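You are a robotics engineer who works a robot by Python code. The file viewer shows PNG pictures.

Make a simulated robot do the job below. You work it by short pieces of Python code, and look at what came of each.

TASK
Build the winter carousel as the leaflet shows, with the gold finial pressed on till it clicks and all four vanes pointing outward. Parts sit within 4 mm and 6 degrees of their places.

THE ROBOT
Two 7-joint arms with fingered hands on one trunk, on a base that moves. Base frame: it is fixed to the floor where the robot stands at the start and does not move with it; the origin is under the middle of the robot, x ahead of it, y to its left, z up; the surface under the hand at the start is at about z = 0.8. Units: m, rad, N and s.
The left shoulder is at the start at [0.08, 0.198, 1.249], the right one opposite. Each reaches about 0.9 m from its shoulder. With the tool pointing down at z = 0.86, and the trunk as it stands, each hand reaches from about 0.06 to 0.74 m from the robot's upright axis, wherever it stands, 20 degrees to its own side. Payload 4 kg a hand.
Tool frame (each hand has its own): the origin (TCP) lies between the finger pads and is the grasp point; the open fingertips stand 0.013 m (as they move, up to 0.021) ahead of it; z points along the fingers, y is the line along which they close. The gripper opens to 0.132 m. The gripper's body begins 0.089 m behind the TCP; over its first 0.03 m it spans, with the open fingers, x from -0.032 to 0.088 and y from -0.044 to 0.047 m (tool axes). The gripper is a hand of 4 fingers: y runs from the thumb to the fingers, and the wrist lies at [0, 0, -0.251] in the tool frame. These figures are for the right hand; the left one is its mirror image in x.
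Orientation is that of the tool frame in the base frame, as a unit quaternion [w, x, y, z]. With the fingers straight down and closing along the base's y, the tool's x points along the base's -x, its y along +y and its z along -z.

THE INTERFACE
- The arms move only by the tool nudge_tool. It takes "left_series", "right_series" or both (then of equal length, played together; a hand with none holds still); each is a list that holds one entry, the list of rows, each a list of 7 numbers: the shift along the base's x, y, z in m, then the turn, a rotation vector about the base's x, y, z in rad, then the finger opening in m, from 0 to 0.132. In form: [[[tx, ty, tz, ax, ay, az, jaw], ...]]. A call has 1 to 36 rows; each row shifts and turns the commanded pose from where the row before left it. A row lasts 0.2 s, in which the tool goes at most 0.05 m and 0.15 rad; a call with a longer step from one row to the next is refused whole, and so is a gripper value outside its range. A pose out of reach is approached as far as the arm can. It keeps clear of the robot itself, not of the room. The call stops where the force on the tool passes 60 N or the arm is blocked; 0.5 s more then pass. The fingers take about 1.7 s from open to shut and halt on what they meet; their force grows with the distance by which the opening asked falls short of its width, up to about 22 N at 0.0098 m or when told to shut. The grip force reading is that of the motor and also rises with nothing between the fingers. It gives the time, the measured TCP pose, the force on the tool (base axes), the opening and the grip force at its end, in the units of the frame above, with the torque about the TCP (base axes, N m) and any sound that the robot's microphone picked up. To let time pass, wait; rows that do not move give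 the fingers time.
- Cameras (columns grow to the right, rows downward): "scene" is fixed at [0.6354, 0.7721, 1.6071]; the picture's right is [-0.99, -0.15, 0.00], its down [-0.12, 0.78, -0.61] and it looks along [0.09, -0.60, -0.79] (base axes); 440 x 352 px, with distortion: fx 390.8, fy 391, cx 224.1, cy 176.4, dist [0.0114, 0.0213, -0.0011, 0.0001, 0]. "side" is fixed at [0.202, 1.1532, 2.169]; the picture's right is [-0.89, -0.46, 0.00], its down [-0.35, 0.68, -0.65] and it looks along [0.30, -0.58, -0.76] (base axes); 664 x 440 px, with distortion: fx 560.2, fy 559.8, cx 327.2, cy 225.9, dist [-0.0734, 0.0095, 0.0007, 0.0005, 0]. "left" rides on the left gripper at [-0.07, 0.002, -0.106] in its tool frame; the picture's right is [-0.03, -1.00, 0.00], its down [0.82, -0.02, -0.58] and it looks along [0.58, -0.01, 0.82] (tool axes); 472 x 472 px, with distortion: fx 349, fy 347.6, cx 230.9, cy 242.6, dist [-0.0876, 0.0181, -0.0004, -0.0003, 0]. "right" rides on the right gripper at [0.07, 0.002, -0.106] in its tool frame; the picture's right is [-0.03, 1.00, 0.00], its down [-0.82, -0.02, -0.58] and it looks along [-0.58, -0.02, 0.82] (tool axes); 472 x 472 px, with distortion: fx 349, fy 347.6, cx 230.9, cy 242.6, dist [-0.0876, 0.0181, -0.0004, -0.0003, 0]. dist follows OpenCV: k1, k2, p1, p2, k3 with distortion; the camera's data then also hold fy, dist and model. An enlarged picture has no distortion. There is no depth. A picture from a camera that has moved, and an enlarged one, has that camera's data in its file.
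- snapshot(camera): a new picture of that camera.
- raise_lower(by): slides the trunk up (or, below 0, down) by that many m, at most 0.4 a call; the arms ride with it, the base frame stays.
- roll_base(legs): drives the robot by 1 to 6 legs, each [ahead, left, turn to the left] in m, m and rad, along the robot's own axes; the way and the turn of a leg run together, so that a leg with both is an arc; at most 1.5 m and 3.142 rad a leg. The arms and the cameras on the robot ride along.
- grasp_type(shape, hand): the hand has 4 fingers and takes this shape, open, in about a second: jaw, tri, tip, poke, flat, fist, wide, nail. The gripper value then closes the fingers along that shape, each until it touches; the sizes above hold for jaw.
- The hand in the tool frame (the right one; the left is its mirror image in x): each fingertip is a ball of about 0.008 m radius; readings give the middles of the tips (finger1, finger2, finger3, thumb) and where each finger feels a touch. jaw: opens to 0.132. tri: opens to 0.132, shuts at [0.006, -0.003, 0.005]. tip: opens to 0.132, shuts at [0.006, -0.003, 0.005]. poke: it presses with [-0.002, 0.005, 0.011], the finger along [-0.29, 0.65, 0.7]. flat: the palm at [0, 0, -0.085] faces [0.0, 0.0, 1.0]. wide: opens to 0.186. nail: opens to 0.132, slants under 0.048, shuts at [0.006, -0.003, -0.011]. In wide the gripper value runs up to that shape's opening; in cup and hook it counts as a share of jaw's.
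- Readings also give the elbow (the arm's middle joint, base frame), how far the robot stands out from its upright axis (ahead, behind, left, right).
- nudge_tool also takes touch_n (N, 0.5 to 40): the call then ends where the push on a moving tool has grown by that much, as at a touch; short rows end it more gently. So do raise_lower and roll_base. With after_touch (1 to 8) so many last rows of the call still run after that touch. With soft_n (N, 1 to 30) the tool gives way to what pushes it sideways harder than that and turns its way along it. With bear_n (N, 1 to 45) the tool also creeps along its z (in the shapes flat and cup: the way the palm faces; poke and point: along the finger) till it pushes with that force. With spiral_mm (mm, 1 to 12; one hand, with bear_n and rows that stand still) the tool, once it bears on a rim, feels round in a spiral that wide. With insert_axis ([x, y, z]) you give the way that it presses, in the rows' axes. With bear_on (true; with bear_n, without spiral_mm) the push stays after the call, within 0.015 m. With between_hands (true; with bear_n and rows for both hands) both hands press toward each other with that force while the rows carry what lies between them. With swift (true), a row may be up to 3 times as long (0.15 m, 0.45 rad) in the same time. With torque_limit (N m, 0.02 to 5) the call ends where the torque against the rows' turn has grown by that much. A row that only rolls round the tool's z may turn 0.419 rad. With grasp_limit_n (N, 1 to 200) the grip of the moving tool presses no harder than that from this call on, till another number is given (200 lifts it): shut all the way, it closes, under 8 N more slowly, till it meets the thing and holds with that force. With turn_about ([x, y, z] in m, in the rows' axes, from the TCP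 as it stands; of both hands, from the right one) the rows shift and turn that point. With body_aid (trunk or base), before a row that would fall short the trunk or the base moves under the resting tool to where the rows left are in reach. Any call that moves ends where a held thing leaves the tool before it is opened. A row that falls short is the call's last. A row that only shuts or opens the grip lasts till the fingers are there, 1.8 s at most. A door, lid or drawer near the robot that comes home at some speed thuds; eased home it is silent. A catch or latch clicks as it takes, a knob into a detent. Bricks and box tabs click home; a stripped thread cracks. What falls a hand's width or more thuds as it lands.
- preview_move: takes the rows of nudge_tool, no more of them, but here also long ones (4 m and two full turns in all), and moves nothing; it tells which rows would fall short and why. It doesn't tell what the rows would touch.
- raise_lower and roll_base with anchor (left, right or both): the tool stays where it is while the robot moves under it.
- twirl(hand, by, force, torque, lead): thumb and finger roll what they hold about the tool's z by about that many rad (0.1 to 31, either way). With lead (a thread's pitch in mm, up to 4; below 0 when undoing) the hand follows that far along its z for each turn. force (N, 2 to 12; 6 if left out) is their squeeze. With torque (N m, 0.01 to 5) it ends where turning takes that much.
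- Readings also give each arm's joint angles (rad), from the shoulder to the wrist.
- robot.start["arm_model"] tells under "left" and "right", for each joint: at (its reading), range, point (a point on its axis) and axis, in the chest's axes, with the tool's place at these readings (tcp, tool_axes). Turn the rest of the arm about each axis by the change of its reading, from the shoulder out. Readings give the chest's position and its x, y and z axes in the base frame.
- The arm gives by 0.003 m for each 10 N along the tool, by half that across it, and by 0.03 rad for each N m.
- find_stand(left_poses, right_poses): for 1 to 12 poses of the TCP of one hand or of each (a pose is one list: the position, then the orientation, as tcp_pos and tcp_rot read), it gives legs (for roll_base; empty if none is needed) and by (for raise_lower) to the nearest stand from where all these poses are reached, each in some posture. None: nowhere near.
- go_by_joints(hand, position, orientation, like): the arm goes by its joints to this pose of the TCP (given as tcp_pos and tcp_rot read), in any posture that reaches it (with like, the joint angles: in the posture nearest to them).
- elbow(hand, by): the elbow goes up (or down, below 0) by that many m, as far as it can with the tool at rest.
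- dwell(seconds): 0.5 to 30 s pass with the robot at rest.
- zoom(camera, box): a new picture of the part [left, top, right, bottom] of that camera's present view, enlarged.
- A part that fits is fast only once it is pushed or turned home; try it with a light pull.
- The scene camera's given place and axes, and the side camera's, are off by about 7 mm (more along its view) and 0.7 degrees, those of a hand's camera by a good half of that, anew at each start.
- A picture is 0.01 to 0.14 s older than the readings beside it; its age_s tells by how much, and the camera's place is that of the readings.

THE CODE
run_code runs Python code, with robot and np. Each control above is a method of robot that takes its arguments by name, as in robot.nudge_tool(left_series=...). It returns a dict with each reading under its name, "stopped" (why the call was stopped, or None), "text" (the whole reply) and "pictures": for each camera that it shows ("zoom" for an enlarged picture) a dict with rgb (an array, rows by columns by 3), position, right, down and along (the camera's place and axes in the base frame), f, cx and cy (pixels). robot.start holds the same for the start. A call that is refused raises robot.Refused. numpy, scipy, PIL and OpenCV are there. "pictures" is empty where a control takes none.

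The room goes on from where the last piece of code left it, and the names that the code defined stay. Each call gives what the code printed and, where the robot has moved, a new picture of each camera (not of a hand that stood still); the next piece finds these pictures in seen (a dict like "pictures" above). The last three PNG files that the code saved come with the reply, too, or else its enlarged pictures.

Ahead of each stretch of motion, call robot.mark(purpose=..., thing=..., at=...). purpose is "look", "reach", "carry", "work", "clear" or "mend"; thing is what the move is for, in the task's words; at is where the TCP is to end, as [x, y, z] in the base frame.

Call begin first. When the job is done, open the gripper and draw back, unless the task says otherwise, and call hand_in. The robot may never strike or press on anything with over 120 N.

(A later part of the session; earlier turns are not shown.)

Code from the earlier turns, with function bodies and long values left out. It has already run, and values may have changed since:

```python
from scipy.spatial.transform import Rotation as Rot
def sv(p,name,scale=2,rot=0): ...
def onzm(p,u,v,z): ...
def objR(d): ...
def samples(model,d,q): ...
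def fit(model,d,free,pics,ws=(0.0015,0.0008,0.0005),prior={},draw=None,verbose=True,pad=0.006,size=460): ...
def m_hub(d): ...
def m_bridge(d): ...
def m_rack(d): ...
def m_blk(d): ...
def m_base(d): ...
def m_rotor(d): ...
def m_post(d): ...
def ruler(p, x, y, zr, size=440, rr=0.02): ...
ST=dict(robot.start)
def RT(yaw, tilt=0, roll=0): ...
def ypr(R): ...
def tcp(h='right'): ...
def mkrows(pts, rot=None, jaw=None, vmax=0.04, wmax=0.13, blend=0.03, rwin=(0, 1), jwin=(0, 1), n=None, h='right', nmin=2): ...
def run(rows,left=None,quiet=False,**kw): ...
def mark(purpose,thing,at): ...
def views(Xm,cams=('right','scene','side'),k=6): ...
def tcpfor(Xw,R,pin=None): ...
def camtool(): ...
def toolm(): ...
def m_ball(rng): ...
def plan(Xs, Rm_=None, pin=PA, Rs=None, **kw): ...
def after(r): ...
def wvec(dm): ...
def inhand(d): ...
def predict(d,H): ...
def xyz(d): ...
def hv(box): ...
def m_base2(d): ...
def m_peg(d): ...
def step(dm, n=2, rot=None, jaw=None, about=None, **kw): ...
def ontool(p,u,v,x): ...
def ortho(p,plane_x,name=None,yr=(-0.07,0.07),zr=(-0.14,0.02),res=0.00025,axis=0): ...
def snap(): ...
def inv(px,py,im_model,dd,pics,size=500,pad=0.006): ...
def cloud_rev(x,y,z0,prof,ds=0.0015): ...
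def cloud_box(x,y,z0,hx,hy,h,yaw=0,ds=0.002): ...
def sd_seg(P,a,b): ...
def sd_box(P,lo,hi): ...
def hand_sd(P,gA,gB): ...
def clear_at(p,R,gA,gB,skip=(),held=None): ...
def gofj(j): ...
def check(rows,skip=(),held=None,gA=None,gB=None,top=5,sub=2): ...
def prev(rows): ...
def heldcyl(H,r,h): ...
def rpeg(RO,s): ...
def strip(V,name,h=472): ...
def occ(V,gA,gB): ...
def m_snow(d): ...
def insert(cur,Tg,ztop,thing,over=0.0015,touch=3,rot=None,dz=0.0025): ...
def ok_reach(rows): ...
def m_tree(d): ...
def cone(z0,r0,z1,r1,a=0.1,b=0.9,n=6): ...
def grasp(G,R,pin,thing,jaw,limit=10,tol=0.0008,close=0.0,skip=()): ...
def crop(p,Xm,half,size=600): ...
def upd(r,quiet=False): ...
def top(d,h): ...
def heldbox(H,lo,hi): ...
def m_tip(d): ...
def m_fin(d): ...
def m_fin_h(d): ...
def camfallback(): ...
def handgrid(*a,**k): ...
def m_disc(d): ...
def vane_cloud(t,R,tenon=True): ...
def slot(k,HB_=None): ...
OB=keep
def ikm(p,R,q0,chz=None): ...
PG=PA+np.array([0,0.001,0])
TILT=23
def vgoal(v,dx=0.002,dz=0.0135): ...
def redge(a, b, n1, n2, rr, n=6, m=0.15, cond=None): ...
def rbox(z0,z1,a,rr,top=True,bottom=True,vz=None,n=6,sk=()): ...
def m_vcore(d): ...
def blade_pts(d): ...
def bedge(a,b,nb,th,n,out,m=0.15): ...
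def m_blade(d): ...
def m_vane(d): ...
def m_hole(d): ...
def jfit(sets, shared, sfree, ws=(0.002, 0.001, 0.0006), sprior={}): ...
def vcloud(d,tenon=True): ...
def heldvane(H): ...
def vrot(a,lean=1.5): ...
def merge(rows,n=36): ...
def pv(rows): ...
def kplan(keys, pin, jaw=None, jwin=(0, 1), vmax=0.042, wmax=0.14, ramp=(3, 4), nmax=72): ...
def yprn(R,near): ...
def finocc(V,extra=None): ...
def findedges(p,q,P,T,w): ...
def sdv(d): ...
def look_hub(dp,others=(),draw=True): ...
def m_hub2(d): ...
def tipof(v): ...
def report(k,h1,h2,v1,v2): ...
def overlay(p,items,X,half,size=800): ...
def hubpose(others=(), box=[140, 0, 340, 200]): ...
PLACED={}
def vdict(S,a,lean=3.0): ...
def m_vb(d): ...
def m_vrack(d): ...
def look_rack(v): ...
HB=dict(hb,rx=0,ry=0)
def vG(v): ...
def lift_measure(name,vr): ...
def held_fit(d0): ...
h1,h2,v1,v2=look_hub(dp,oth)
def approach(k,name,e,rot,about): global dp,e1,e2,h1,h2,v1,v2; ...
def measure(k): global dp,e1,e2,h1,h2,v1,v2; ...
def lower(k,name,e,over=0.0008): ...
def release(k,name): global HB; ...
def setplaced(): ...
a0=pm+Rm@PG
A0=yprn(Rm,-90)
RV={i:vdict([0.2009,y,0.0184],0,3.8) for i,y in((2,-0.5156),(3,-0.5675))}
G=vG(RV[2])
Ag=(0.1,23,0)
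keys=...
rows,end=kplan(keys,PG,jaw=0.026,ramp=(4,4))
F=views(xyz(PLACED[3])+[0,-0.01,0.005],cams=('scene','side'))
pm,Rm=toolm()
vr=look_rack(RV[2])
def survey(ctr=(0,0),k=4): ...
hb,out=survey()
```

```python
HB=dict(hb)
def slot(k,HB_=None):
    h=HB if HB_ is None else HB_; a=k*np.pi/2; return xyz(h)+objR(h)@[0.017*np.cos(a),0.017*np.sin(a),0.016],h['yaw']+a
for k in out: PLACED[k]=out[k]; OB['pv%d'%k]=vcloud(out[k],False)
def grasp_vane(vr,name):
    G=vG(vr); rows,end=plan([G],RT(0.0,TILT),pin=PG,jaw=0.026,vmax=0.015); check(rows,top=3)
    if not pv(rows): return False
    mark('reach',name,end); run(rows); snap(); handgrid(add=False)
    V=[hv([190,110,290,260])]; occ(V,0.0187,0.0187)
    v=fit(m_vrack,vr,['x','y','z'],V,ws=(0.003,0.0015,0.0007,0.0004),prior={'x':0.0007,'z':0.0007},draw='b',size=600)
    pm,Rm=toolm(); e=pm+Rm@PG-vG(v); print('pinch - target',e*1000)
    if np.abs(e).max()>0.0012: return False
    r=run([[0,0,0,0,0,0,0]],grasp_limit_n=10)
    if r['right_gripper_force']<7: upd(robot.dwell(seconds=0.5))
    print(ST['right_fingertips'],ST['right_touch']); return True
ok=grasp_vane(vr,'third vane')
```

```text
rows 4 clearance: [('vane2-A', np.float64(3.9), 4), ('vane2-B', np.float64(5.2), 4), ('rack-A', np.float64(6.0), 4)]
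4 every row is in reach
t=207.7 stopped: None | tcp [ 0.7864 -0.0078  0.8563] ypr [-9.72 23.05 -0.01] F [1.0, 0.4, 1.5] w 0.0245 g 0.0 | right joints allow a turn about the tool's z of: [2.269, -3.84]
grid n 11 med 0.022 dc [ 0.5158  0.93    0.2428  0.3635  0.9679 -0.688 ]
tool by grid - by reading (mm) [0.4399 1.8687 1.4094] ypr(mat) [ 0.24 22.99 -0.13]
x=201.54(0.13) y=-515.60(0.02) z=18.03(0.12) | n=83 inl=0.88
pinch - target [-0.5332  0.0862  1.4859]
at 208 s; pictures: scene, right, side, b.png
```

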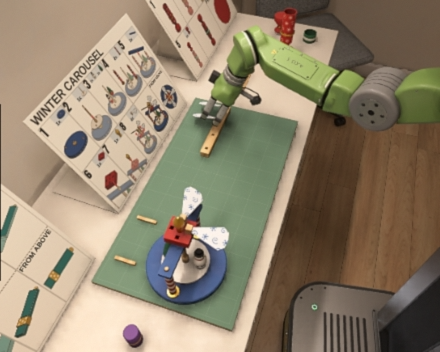

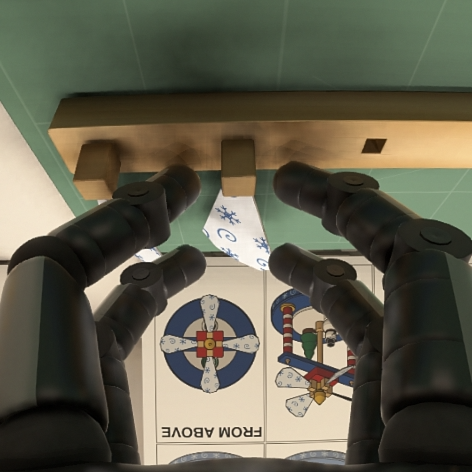

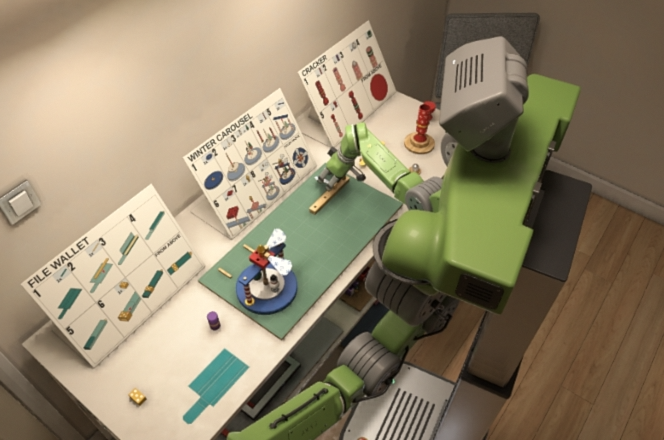

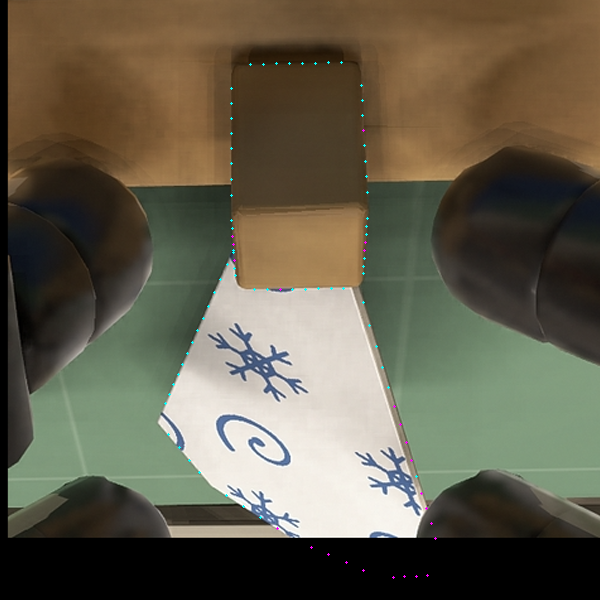

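```python
r=run(step([0.0003,0,-0.001],1,jaw=0.021)+[[0,0,0,0,0,0,0]],grasp_limit_n=10)
if r['right_gripper_force']<8 or not ST['right_touch']: upd(robot.dwell(seconds=0.5))
print(ST['right_fingertips'],ST['right_touch'])
if ST['right_touch'] and ST['right_touch'][0] and ST['right_touch'][3] and ST['right_gripper_force']>8:
    lift_measure('third vane',vr)
    dv=held_fit(dict(vr,z=vr['z']+0.0405)); HV=inhand(dv)
```

```text
t=209.2 stopped: None | tcp [ 0.7872 -0.0041  0.855 ] ypr [-9.83 22.87  0.59] F [0.5, 0.7, 0.4] w 0.0039 g 9.7 | right joints allow a turn about the tool's z of: [2.269, -3.84]
[[0.0176, 0.0142, 0.005], [-0.0185, 0.0076, 0.0054], [-0.0186, -0.0072, 0.0046], [0.0175, -0.0115, 0.0058]] [[0.0179, 0.0074, 0.0051], None, None, [0.0181, -0.0057, 0.0065]]
t=210.6 stopped: None | tcp [ 0.7865 -0.0059  0.8958] ypr [-9.83 22.87  0.59] F [0.3, -0.2, -0.7] w 0.0035 g 9.9 | right joints allow a turn about the tool's z of: [2.269, -3.84]
[[0.0181, 0.012, 0.0053], [-0.0182, 0.0052, 0.0046], [-0.0175, -0.0045, 0.0038], [0.0181, -0.01, 0.0047]] [[0.0177, 0.0072, 0.0056], None, None, [0.0178, -0.0049, 0.0055]]
grid n 34 med 0.022 dc [-0.4556  0.778  -0.1937 -1.4995  0.6398 -0.9555]
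tool by grid - by reading (mm) [-0.2023  0.354   0.27  ] ypr(mat) [ 0.03 22.87  0.35]
pinch [ 203.3971 -515.0618   71.6133] [ 0.03 22.87  0.35]
x=199.99(0.04) y=-514.77(0.02) z=59.12(0.05) rx=-0.12(0.06) ry=3.67(0.06) yaw=-0.05(0.04) | n=247 inl=0.92
pinch in vane [ 2.5975 -0.3145 12.685 ]
at 211 s; pictures: scene, right, side, a.png
```

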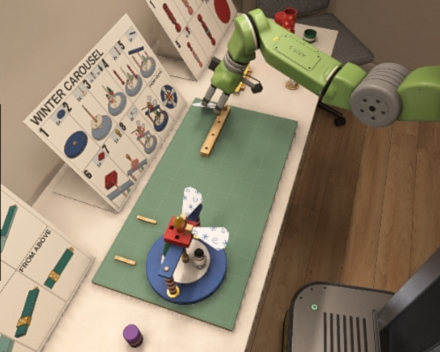

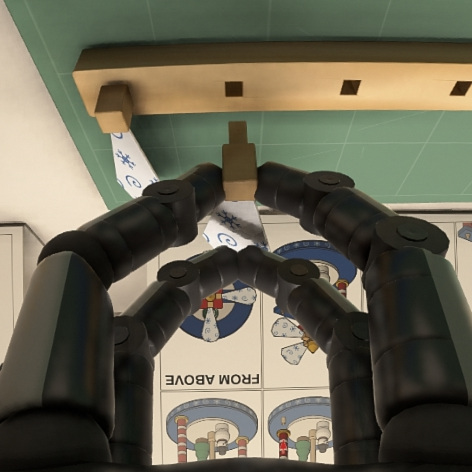

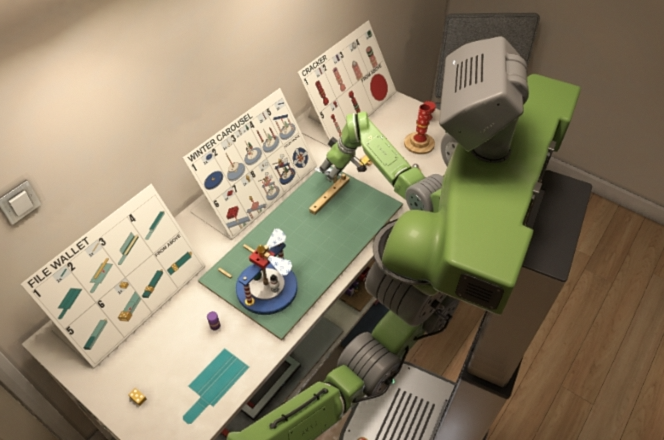

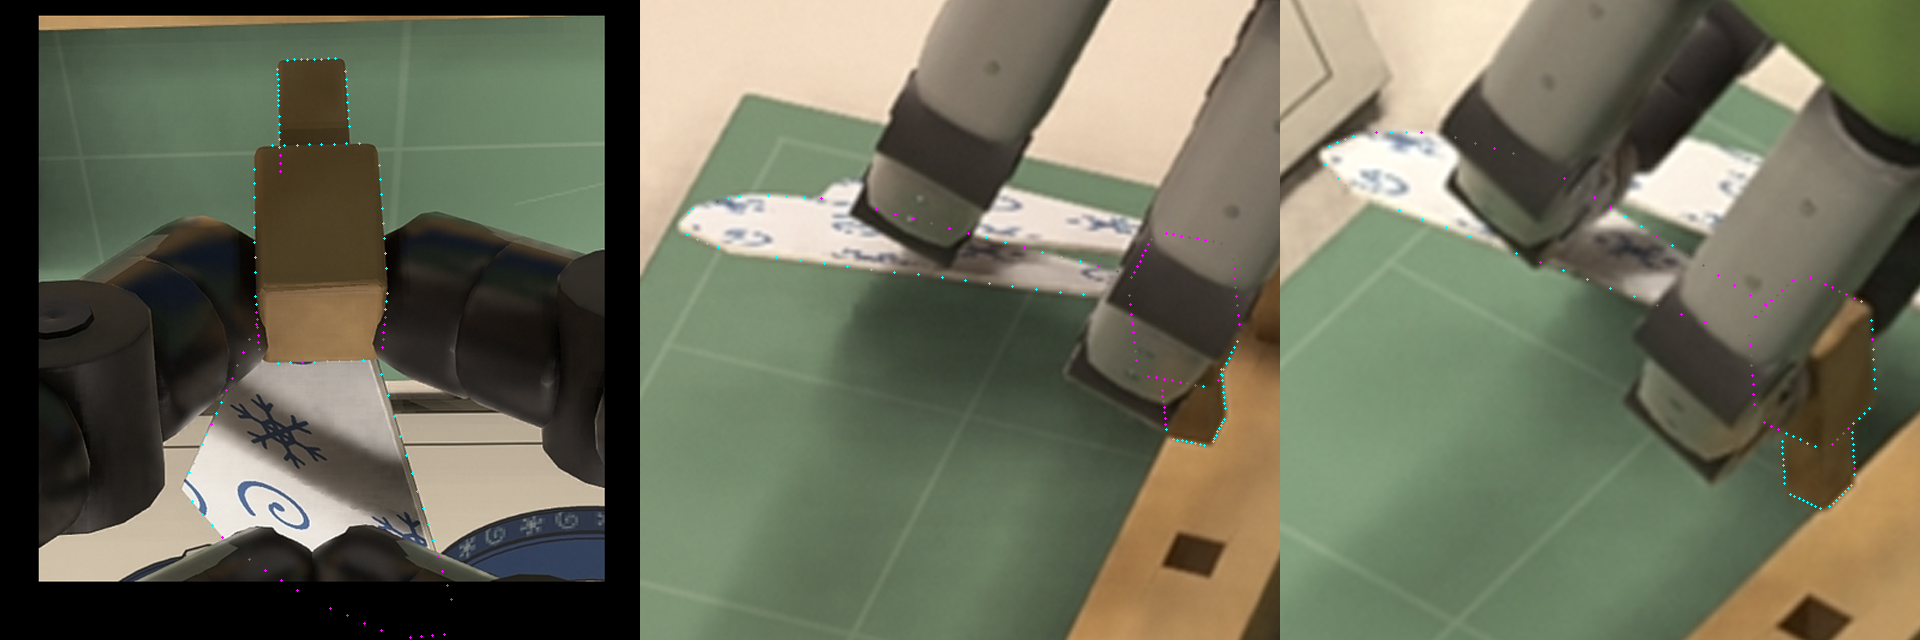

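```python
OB.pop('vane2',None)
def vtarget(k,lean=1.7,f=0.5):
    S,a=slot(k); return S,a,Rot.from_rotvec([f*HB['rx'],f*HB['ry'],0]).as_matrix()@vrot(a,lean)
S,a,Rv=vtarget(1); Rt=Rv@HV[1].T; At=yprn(Rt,90); u=np.array([np.cos(a),np.sin(a),0]); v0=xyz(dv); print(S,At)
Hv1=S+u*0.007+[0,0,0.0205]
keys=[(v0+[-0.006,0.012,0.06],(3,21,0)),([0.185,-0.36,0.185],(18,16,0)),([0.188,-0.18,0.215],(45,16,0)),([0.178,-0.07,0.208],(72,20,0)),([0.140,-0.036,0.194],(88,23,0)),(Hv1+u*0.014+[0,0,0.004],At),(Hv1,At)]
rows,end=kplan(keys,HV[0]); check(rows,held=heldvane(HV),gA=0.0125,gB=0.0067,top=12); pv(rows)
dn=[[*wvec(-u*0.007+[0,0,-0.004]),0,0,0,0],[0,0,-0.008,0,0,0,0],[0,0,-0.0085,0,0,0,0]]
pv(rows+dn); check(rows+dn,held=heldvane(HV),gA=0.0125,gB=0.0067,top=8)
```

```text
[ 0.1277 -0.0729  0.1583] [92.7508 25.4489 -0.1811]
rows 20 clearance: [('hub-held', np.float64(6.8), 20), ('fin-held', np.float64(7.2), 20), ('fin-A', np.float64(10.1), 20), ('pv2-held', np.float64(14.7), 20), ('rotor-held', np.float64(16.9), 20), ('pv2-A', np.float64(17.3), 20), ('rotor-A', np.float64(25.1), 20), ('hub-A', np.float64(25.8), 20), ('vane3-held', np.float64(27.9), 1), ('pv3-held', np.float64(30.7), 20), ('rack-held', np.float64(31.1), 1), ('bridge-held', np.float64(33.8), 20)]
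20 every row is in reach
23 every row is in reach
rows 23 clearance: [('hub-held', np.float64(-2.9), 23), ('fin-held', np.float64(0.2), 21), ('pv2-A', np.float64(2.0), 23), ('fin-A', np.float64(3.8), 22), ('hub-A', np.float64(5.3), 23), ('pv2-held', np.float64(7.5), 23), ('rotor-held', np.float64(7.9), 22), ('rotor-A', np.float64(11.6), 23)]
at 211 s; pictures: scene, side
```

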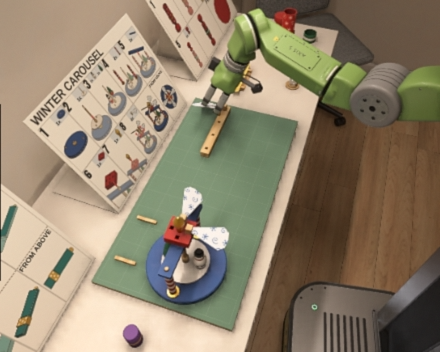

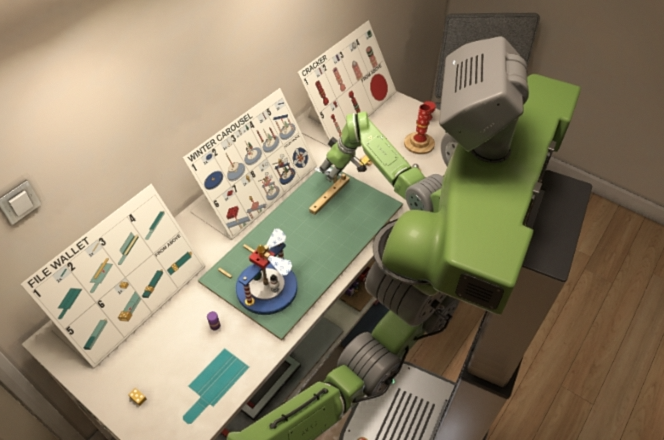

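```python
mark('carry','third vane',end); r=run(rows); measure(1)
```

```text
t=215.1 stopped: None | tcp [0.7762 0.4706 1.0167] ypr [82.59 25.57 -0.31] F [0.5, 0.5, -0.5] w 0.0034 g 10.0 | right joints allow a turn about the tool's z of: [3.142, -2.793]
grid n 14 med 0.004 dc [-0.2749 -0.143  -0.2471  0.6621 -1.1711  1.1484]
tool by grid - by reading (mm) [-0.0356 -0.294  -0.8855] ypr(mat) [92.66 25.38 -0.52]
x=128.46(0.02) y=-89.12(0.10) z=141.80(0.12) yaw=2.54(0.11) | n=44 inl=0.84
hub/hand x=128.71(0.02) y=-89.49(0.10) z=142.00(0.12) yaw=2.55(0.10) | n=44 inl=0.84
hub/fixed x=128.67(0.05) y=-89.52(0.06) yaw=2.29(0.16) | n=56 inl=0.91
pred       [127.29 -65.75 178.28] [-1.12 -0.94 92.2 ]
vane/hand x=127.30(0.04) y=-65.23(0.30) z=177.92(0.22) rx=-1.15(0.09) ry=-0.86(0.18) yaw=92.32(0.05) | n=55 inl=0.93
vane/fix  x=127.13(0.13) y=-65.14(0.15) z=177.99(0.30) | n=90 inl=0.81
hole - tip: hand [ 0.12 -7.36 -5.58] fixed [ 0.33 -7.48 -5.64] dyaw 0.22
hole - tip by the grip [ 0.11 -6.84 -5.93] [-0.356, -0.059, 1.286, 0.709, 2.817, 2.098, -0.133]
at 215 s; pictures: scene, right, side, a.png, b.png
```

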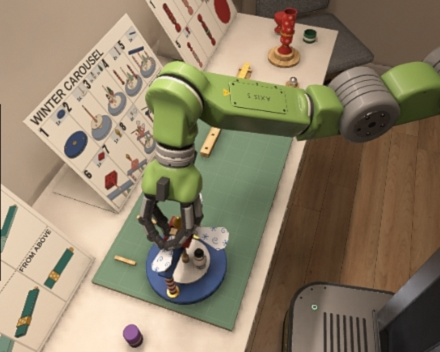

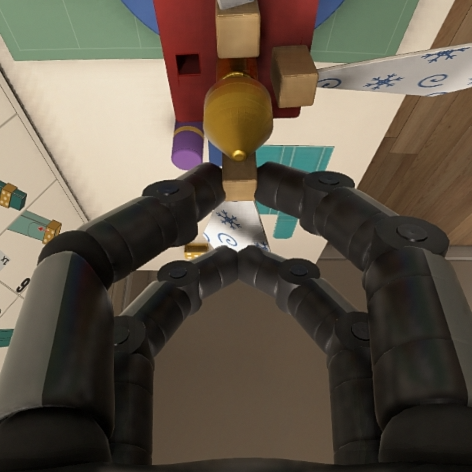

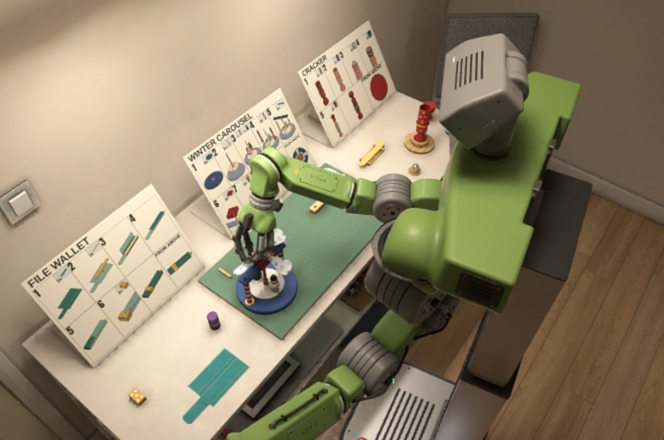

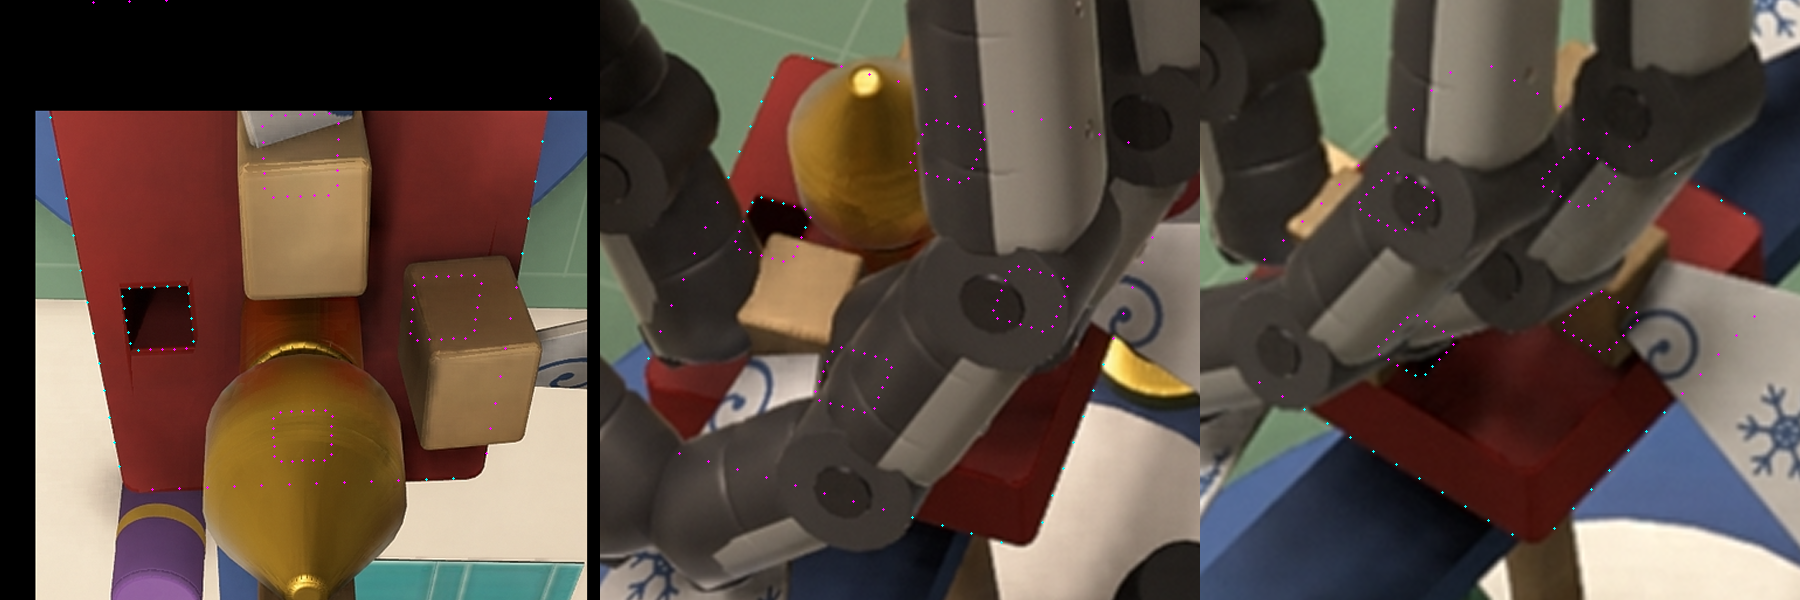

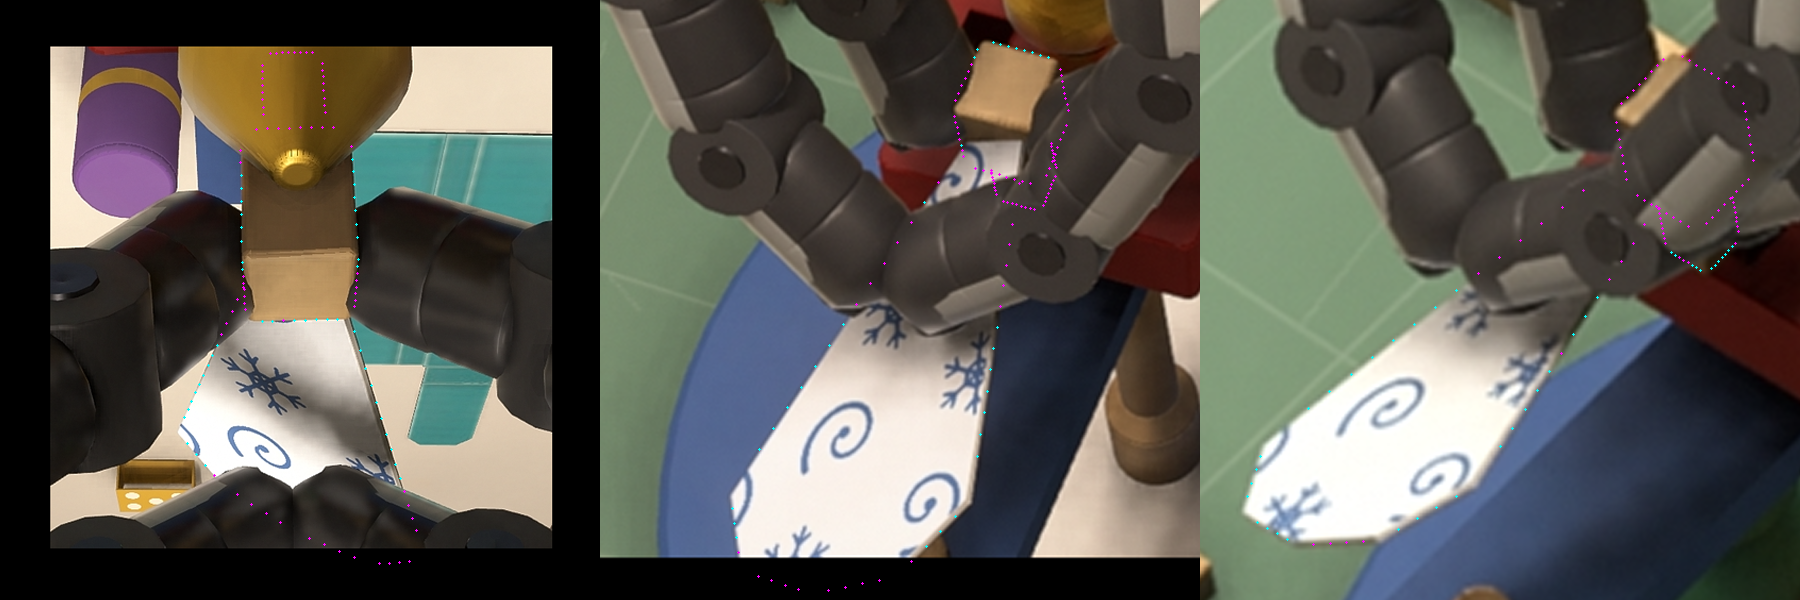

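```python
approach(1,'third vane',[0.00015,-0.0069,-0.0036],[0,0,0],tipof(v1))
```

```text
t=215.9 stopped: None | tcp [0.7757 0.4633 1.0111] ypr [82.61 25.5  -0.41] F [-0.2, -0.8, -0.4] w 0.0034 g 10.5 | right joints allow a turn about the tool's z of: [3.142, -2.793]
grid n 15 med 0.006 dc [ 1.4036  0.3321 -0.73    0.1293  0.7638  0.5042]
tool by grid - by reading (mm) [-0.3949 -0.6994  1.5321] ypr(mat) [92.57 25.46 -0.41]
x=128.72(0.02) y=-89.38(0.11) z=141.69(0.11) yaw=2.56(0.12) | n=44 inl=0.82
hub/hand x=128.71(0.02) y=-89.49(0.10) z=142.00(0.11) yaw=2.57(0.11) | n=44 inl=0.80
hub/fixed x=128.71(0.06) y=-89.45(0.06) yaw=2.28(0.18) | n=54 inl=0.93
pred       [127.37 -73.14 175.18] [-1.04 -0.84 92.16]
vane/hand x=127.45(0.08) y=-73.03(0.26) z=175.12(0.19) rx=-1.09(0.09) ry=-0.63(0.22) yaw=92.38(0.07) | n=44 inl=0.91
vane/fix  x=127.20(0.11) y=-72.26(0.14) z=175.07(0.27) | n=90 inl=0.80
hole - tip: hand [ 0.02  0.42 -2.77] fixed [ 0.35 -0.3  -2.72] dyaw 0.19
hole - tip by the grip [ 0.05  0.52 -2.83] [-0.342, -0.079, 1.292, 0.717, 2.819, 2.1, -0.147]
at 216 s; pictures: scene, right, side, a.png, b.png
```

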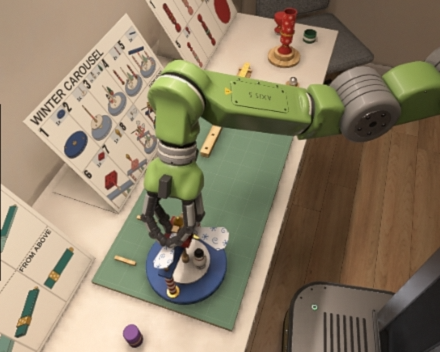

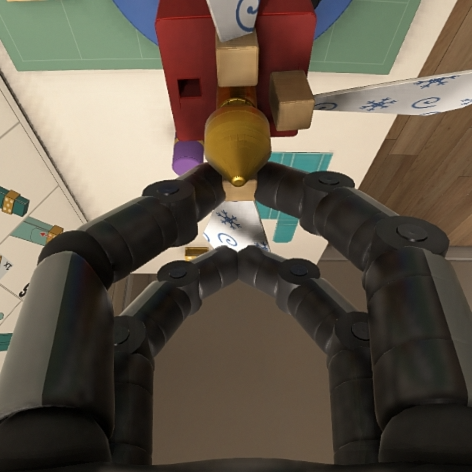

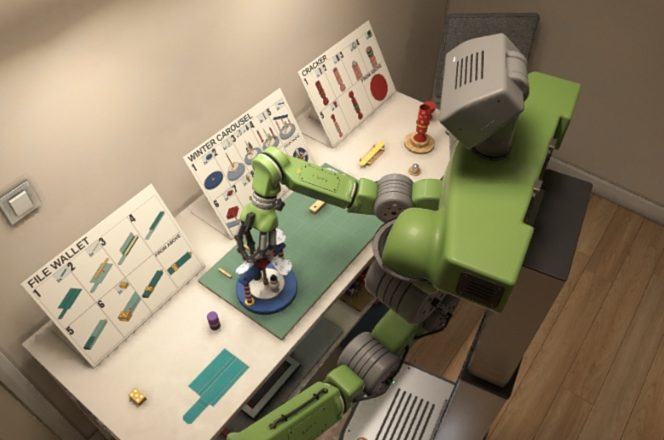

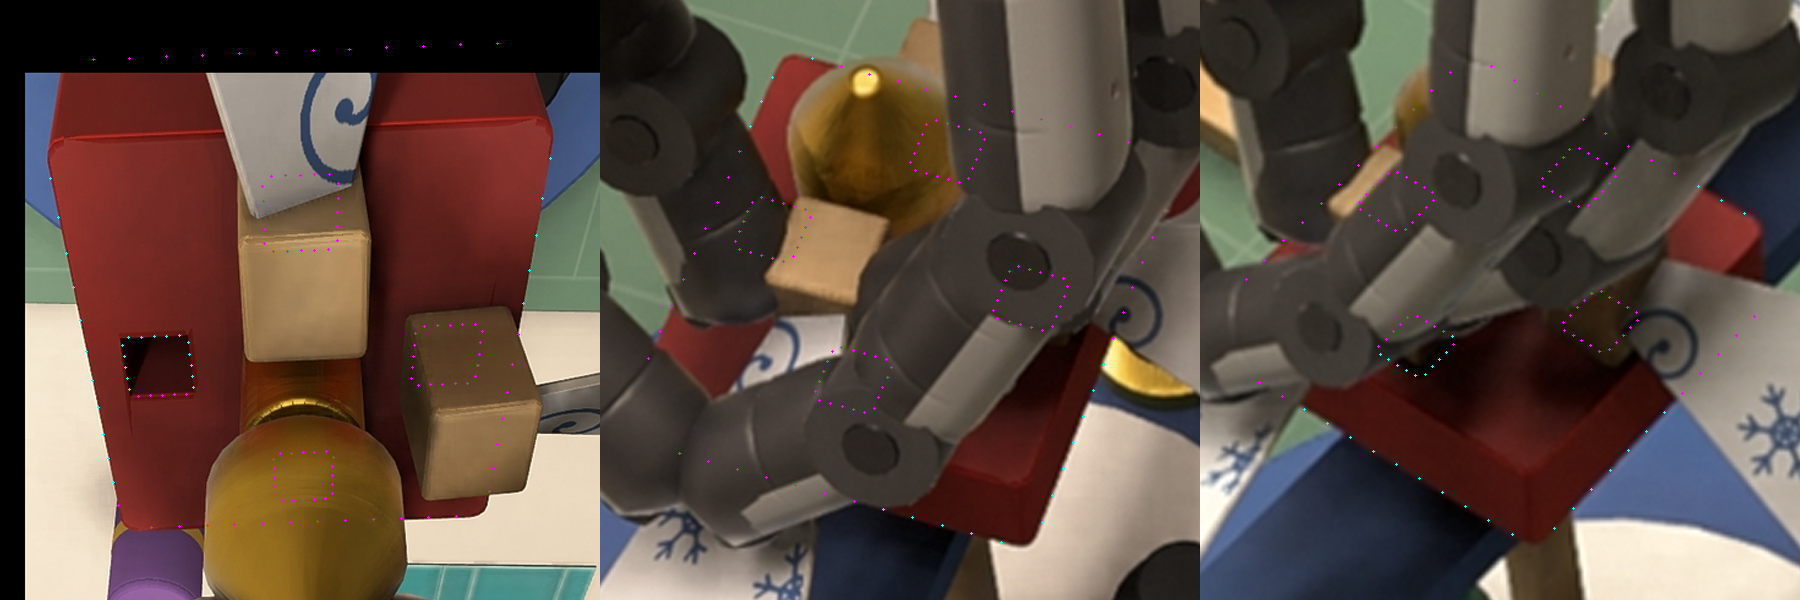

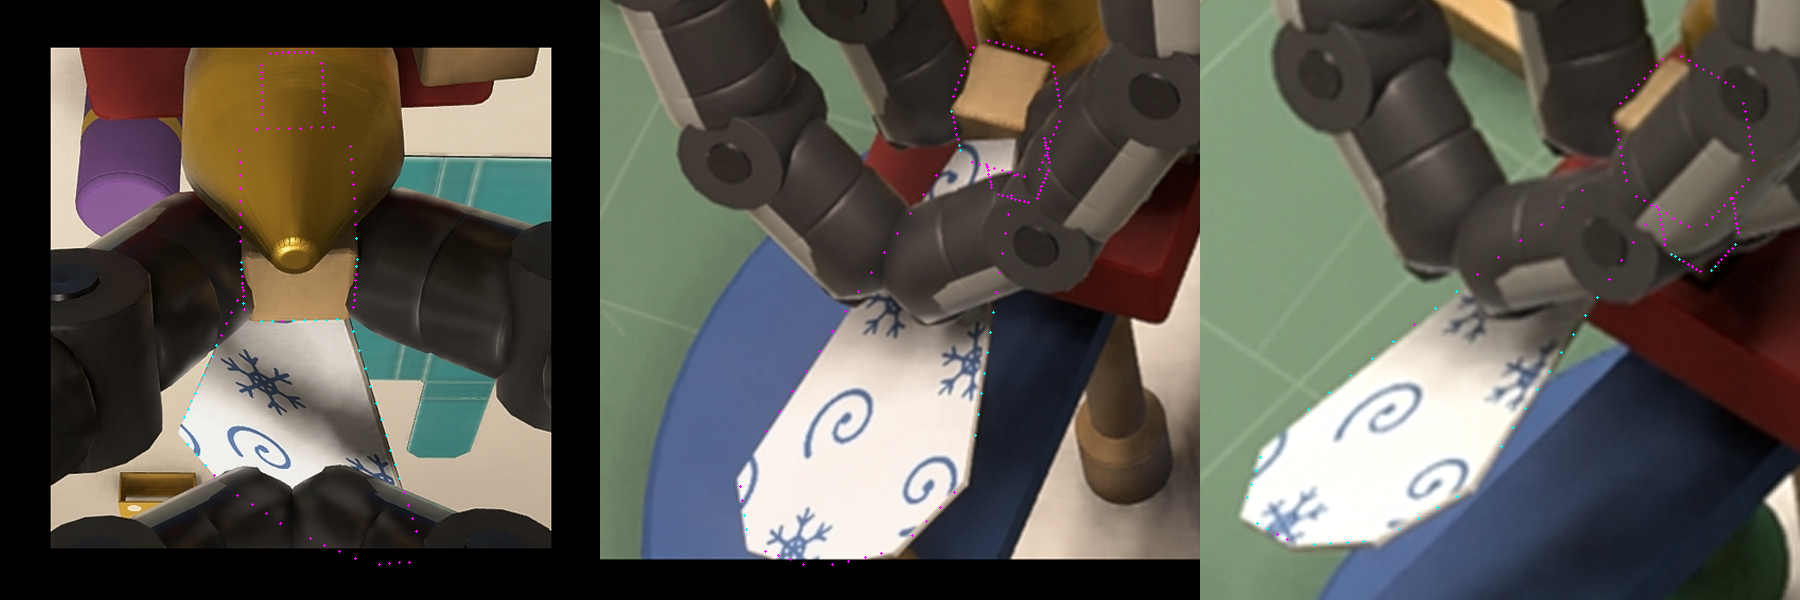

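```python
lower(1,'third vane',[0.0001,0.0001,-0.0028],over=0.0008)
```

```text
t=218.0 stopped: None | tcp [0.7766 0.4638 0.995 ] ypr [82.68 25.39 -0.35] F [0.2, -0.2, 0.5] w 0.0034 g 9.5 | right joints allow a turn about the tool's z of: [3.142, -2.793]
grid n 15 med 0.004 dc [-0.0731 -0.1548 -1.2629 -0.3089  0.6139 -0.2456]
tool by grid - by reading (mm) [-1.0447 -1.3598  0.5009] ypr(mat) [92.63 25.43 -0.41]
x=128.85(0.03) y=-89.68(0.08) z=142.56(0.14) yaw=2.24(0.10) | n=47 inl=0.72
hub/hand x=128.71(0.03) y=-89.50(0.08) z=142.02(0.14) yaw=2.24(0.10) | n=46 inl=0.74
hub/fixed x=128.65(0.06) y=-89.29(0.07) yaw=3.07(0.18) | n=41 inl=0.90
pred       [127.41 -72.86 157.19] [-1.07 -0.85 92.22]
vane/hand x=127.44(0.21) y=-72.91(0.30) z=157.11(0.31) rx=-1.73(0.38) ry=-0.49(0.36) yaw=92.40(0.22) | n=21 inl=0.95
vane/fix  x=126.92(0.11) y=-72.05(0.13) z=158.84(0.26) | n=84 inl=0.81
hole - tip: hand [ 0.17  0.46 15.25] fixed [ 0.37 -0.21 13.49] dyaw -0.16
hole - tip by the grip [ 0.11  0.25 15.18] [-0.342, -0.086, 1.255, 0.726, 2.843, 2.054, -0.134]
at 218 s; pictures: scene, right, side, a.png, b.png
```

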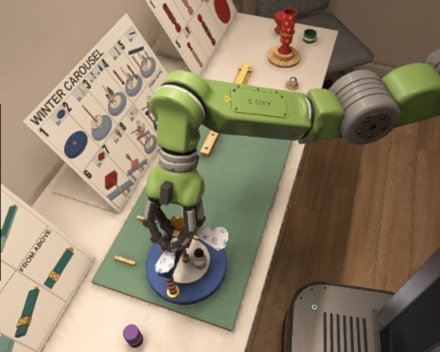

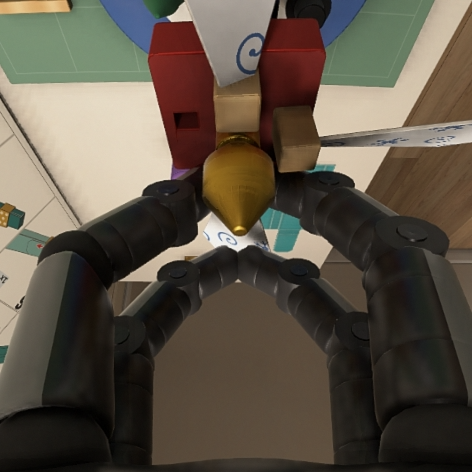

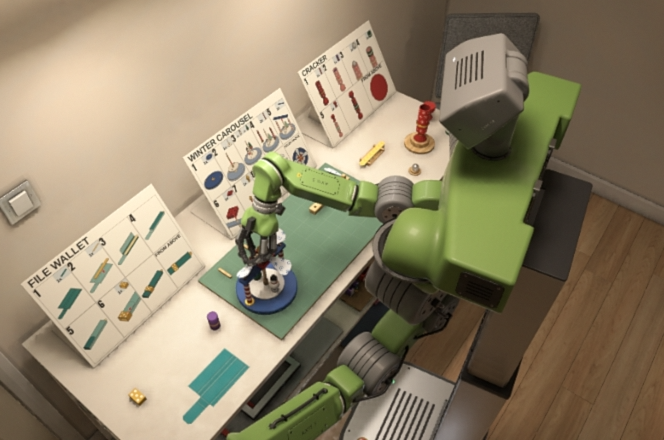

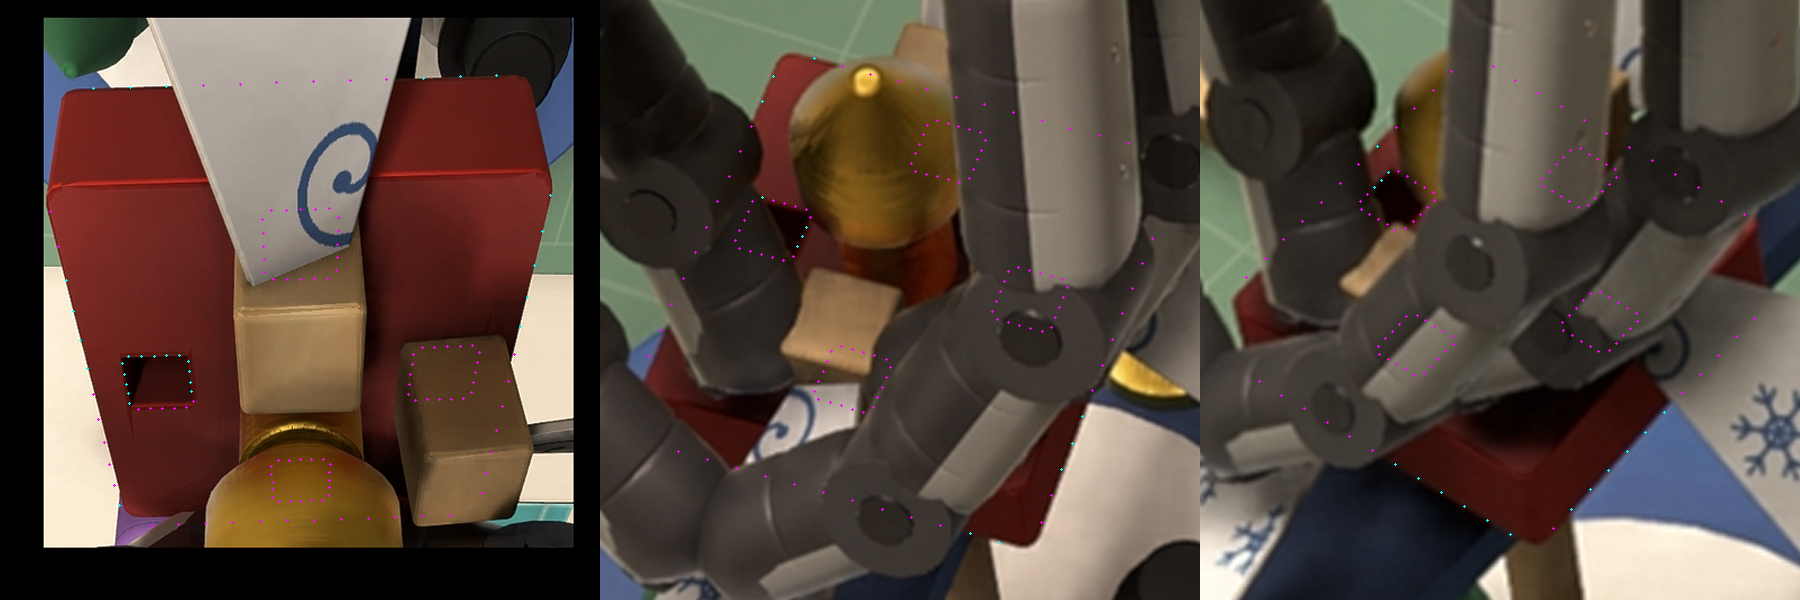

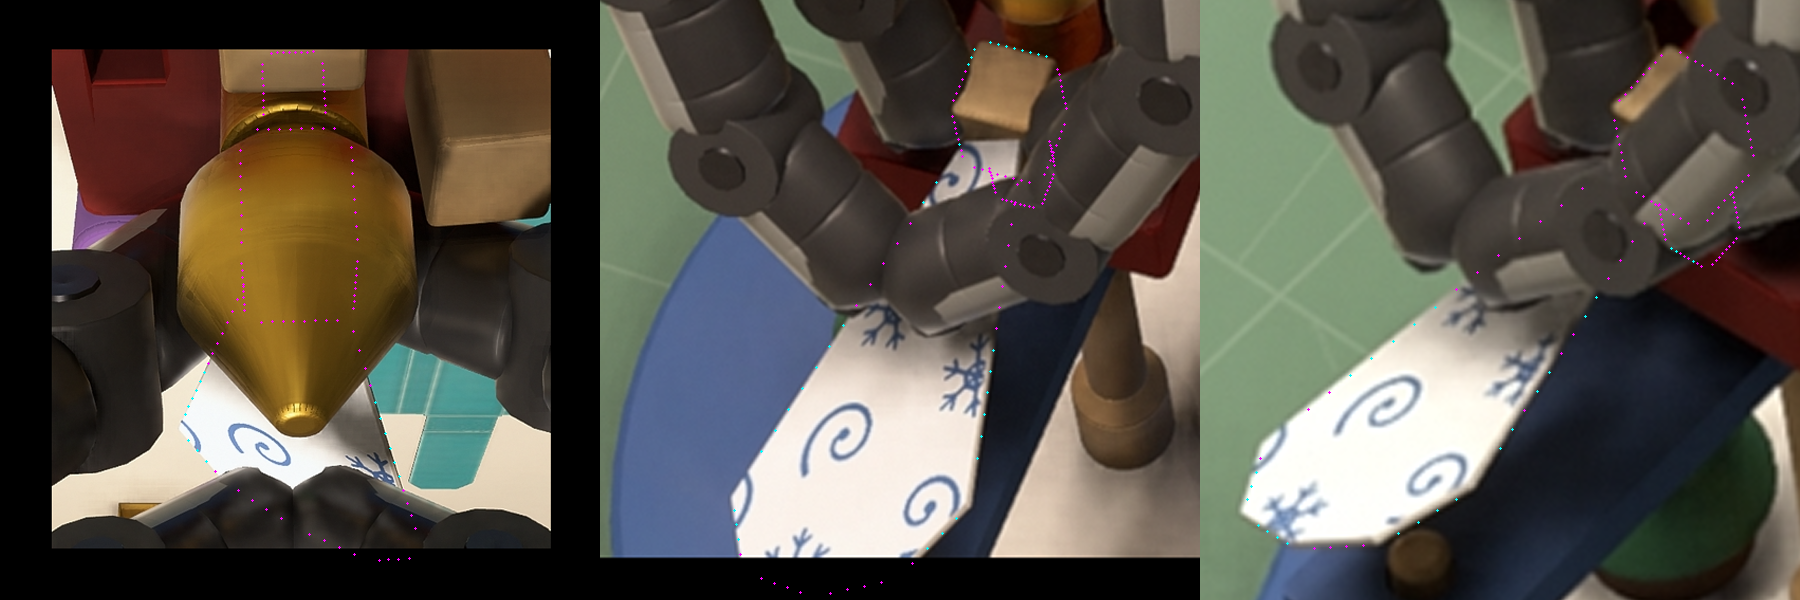

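```python
HB=dict(HB,rx=0.0)
release(1,'third vane')
pm,Rm=toolm(); a0=pm+Rm@PG; A0=yprn(Rm,90); print(a0*1000,A0)
G=vG(RV[3]); Ag=(0.1,23,0)
keys=[(a0+[0,0.002,0.018],A0),(a0+[0.003,0.012,0.050],A0+[-2,-1,0]),([0.160,-0.095,0.250],(72,20,0)),([0.18,-0.25,0.235],(40,16,0)),([0.19,-0.43,0.18],(14,18,0)),(G+[-0.012,0.012,0.085],(2,22,0)),(G+[-0.006,0,0.036],Ag)]
rows,end=kplan(keys,PG,jaw=0.026,ramp=(4,4)); check(rows,top=10); pv(rows)
pv(rows+[[*wvec([0.002,0,-0.012]),0,0,0,0.026]]*3)
```

```text
t=219.4 stopped: None | tcp [0.7766 0.4635 0.9946] ypr [82.68 25.39 -0.35] F [0.3, -0.3, 0.8] w 0.0269 g 0.0 | right joints allow a turn about the tool's z of: [3.142, -2.793]
grid n 16 med 0.009 dc [-0.0892 -0.2053 -1.3857 -0.2341  0.2011 -0.3872]
tool by grid - by reading (mm) [-0.9835 -1.4059  0.59  ] ypr(mat) [92.61 25.42 -0.42]
x=128.88(0.03) y=-89.99(0.07) z=141.69(0.10) yaw=1.81(0.10) | n=47 inl=0.87
[127.5099 -70.0572 170.3856] [92.6096 25.4158 -0.4201]
rows 21 clearance: [('pv2-A', np.float64(3.2), 1), ('pv1-A', np.float64(4.3), 1), ('hub-A', np.float64(8.2), 1), ('fin-A', np.float64(8.4), 1), ('pv1-B', np.float64(8.8), 1), ('rotor-A', np.float64(15.9), 1), ('pv3-A', np.float64(25.2), 1), ('vane3-A', np.float64(26.2), 21), ('hub-B', np.float64(33.8), 1), ('bridge-A', np.float64(35.6), 1)]
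21 every row is in reach
24 every row is in reach
at 219 s; pictures: scene, right, side, 2087_zoom.png, 2088_zoom.png, 2089_zoom.png
```

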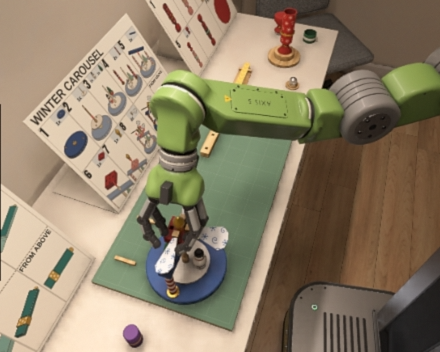

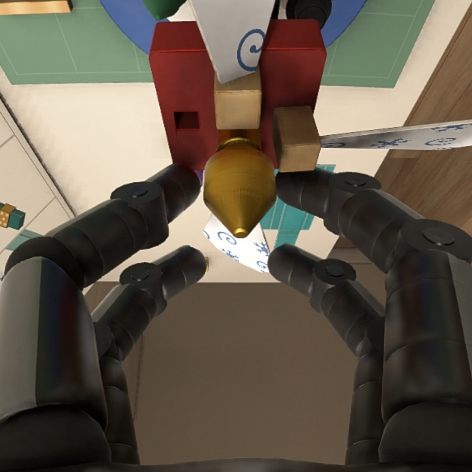

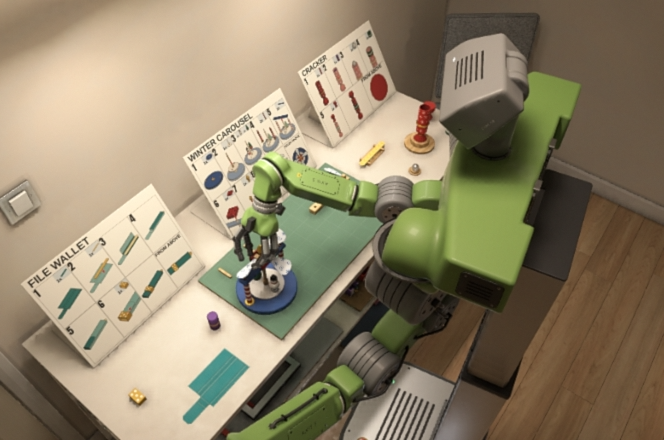

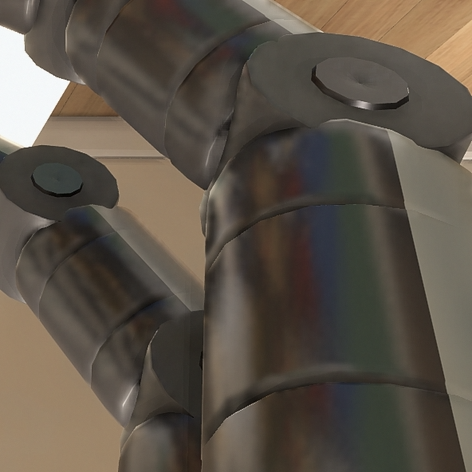

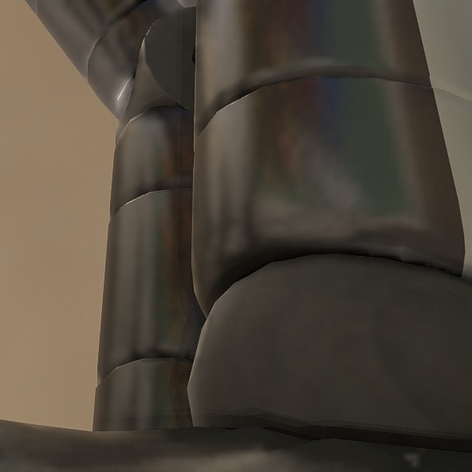

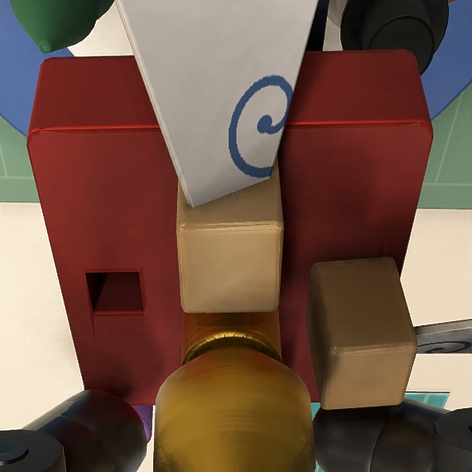

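```python
mark('reach','fourth vane',end); r=run(rows)
snap(); handgrid(add=False); pm,Rm=toolm(); print((pm+Rm@PG)*1000,ypr(Rm),ST['right_joint angles'])
vr=look_rack(RV[3]); hb,out=survey(k=3.3)
```

```text
t=224.1 stopped: None | tcp [ 0.7735 -0.0575  0.8903] ypr [-9.79 23.02  0.36] F [0.5, -0.5, 0.4] w 0.027 g 0.1 | right joints allow a turn about the tool's z of: [2.443, -3.665]
grid n 21 med 0.016 dc [ 0.4729 -1.8281  1.2122  0.2508  2.1242 -0.6371]
tool by grid - by reading (mm) [-0.072   0.372   1.2331] ypr(mat) [ 0.16 22.87  0.26]
[ 199.5128 -568.1481   67.0747] [ 0.16 22.87  0.26] [0.618, -0.152, 0.908, 1.037, 2.793, 1.717, 0.607]
x=200.75(0.05) y=-567.46(0.03) z=18.51(0.05) rx=0.12(0.10) ry=4.04(0.05) yaw=-0.02(0.04) | n=268 inl=0.94
x=128.60(0.13) y=-90.10(0.16) yaw=1.85(0.39) rx=-0.78(0.81) ry=0.48(0.75) | n=94 inl=0.99
2 x=110.73(0.13) y=-90.34(0.22) z=159.43(0.40) rx=0.76(0.63) ry=-3.19(0.32) yaw=181.82(0.18) | n=185 inl=0.94
3 x=129.14(0.15) y=-106.68(0.21) z=159.49(0.37) rx=3.79(0.18) ry=0.25(0.43) yaw=272.16(0.11) | n=148 inl=0.97
1 x=127.67(0.12) y=-72.15(0.14) z=159.19(0.28) rx=-3.65(0.24) ry=-0.40(0.19) yaw=92.43(0.12) | n=184 inl=0.92
at 224 s; pictures: scene, right, side, a.png, b.png
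```

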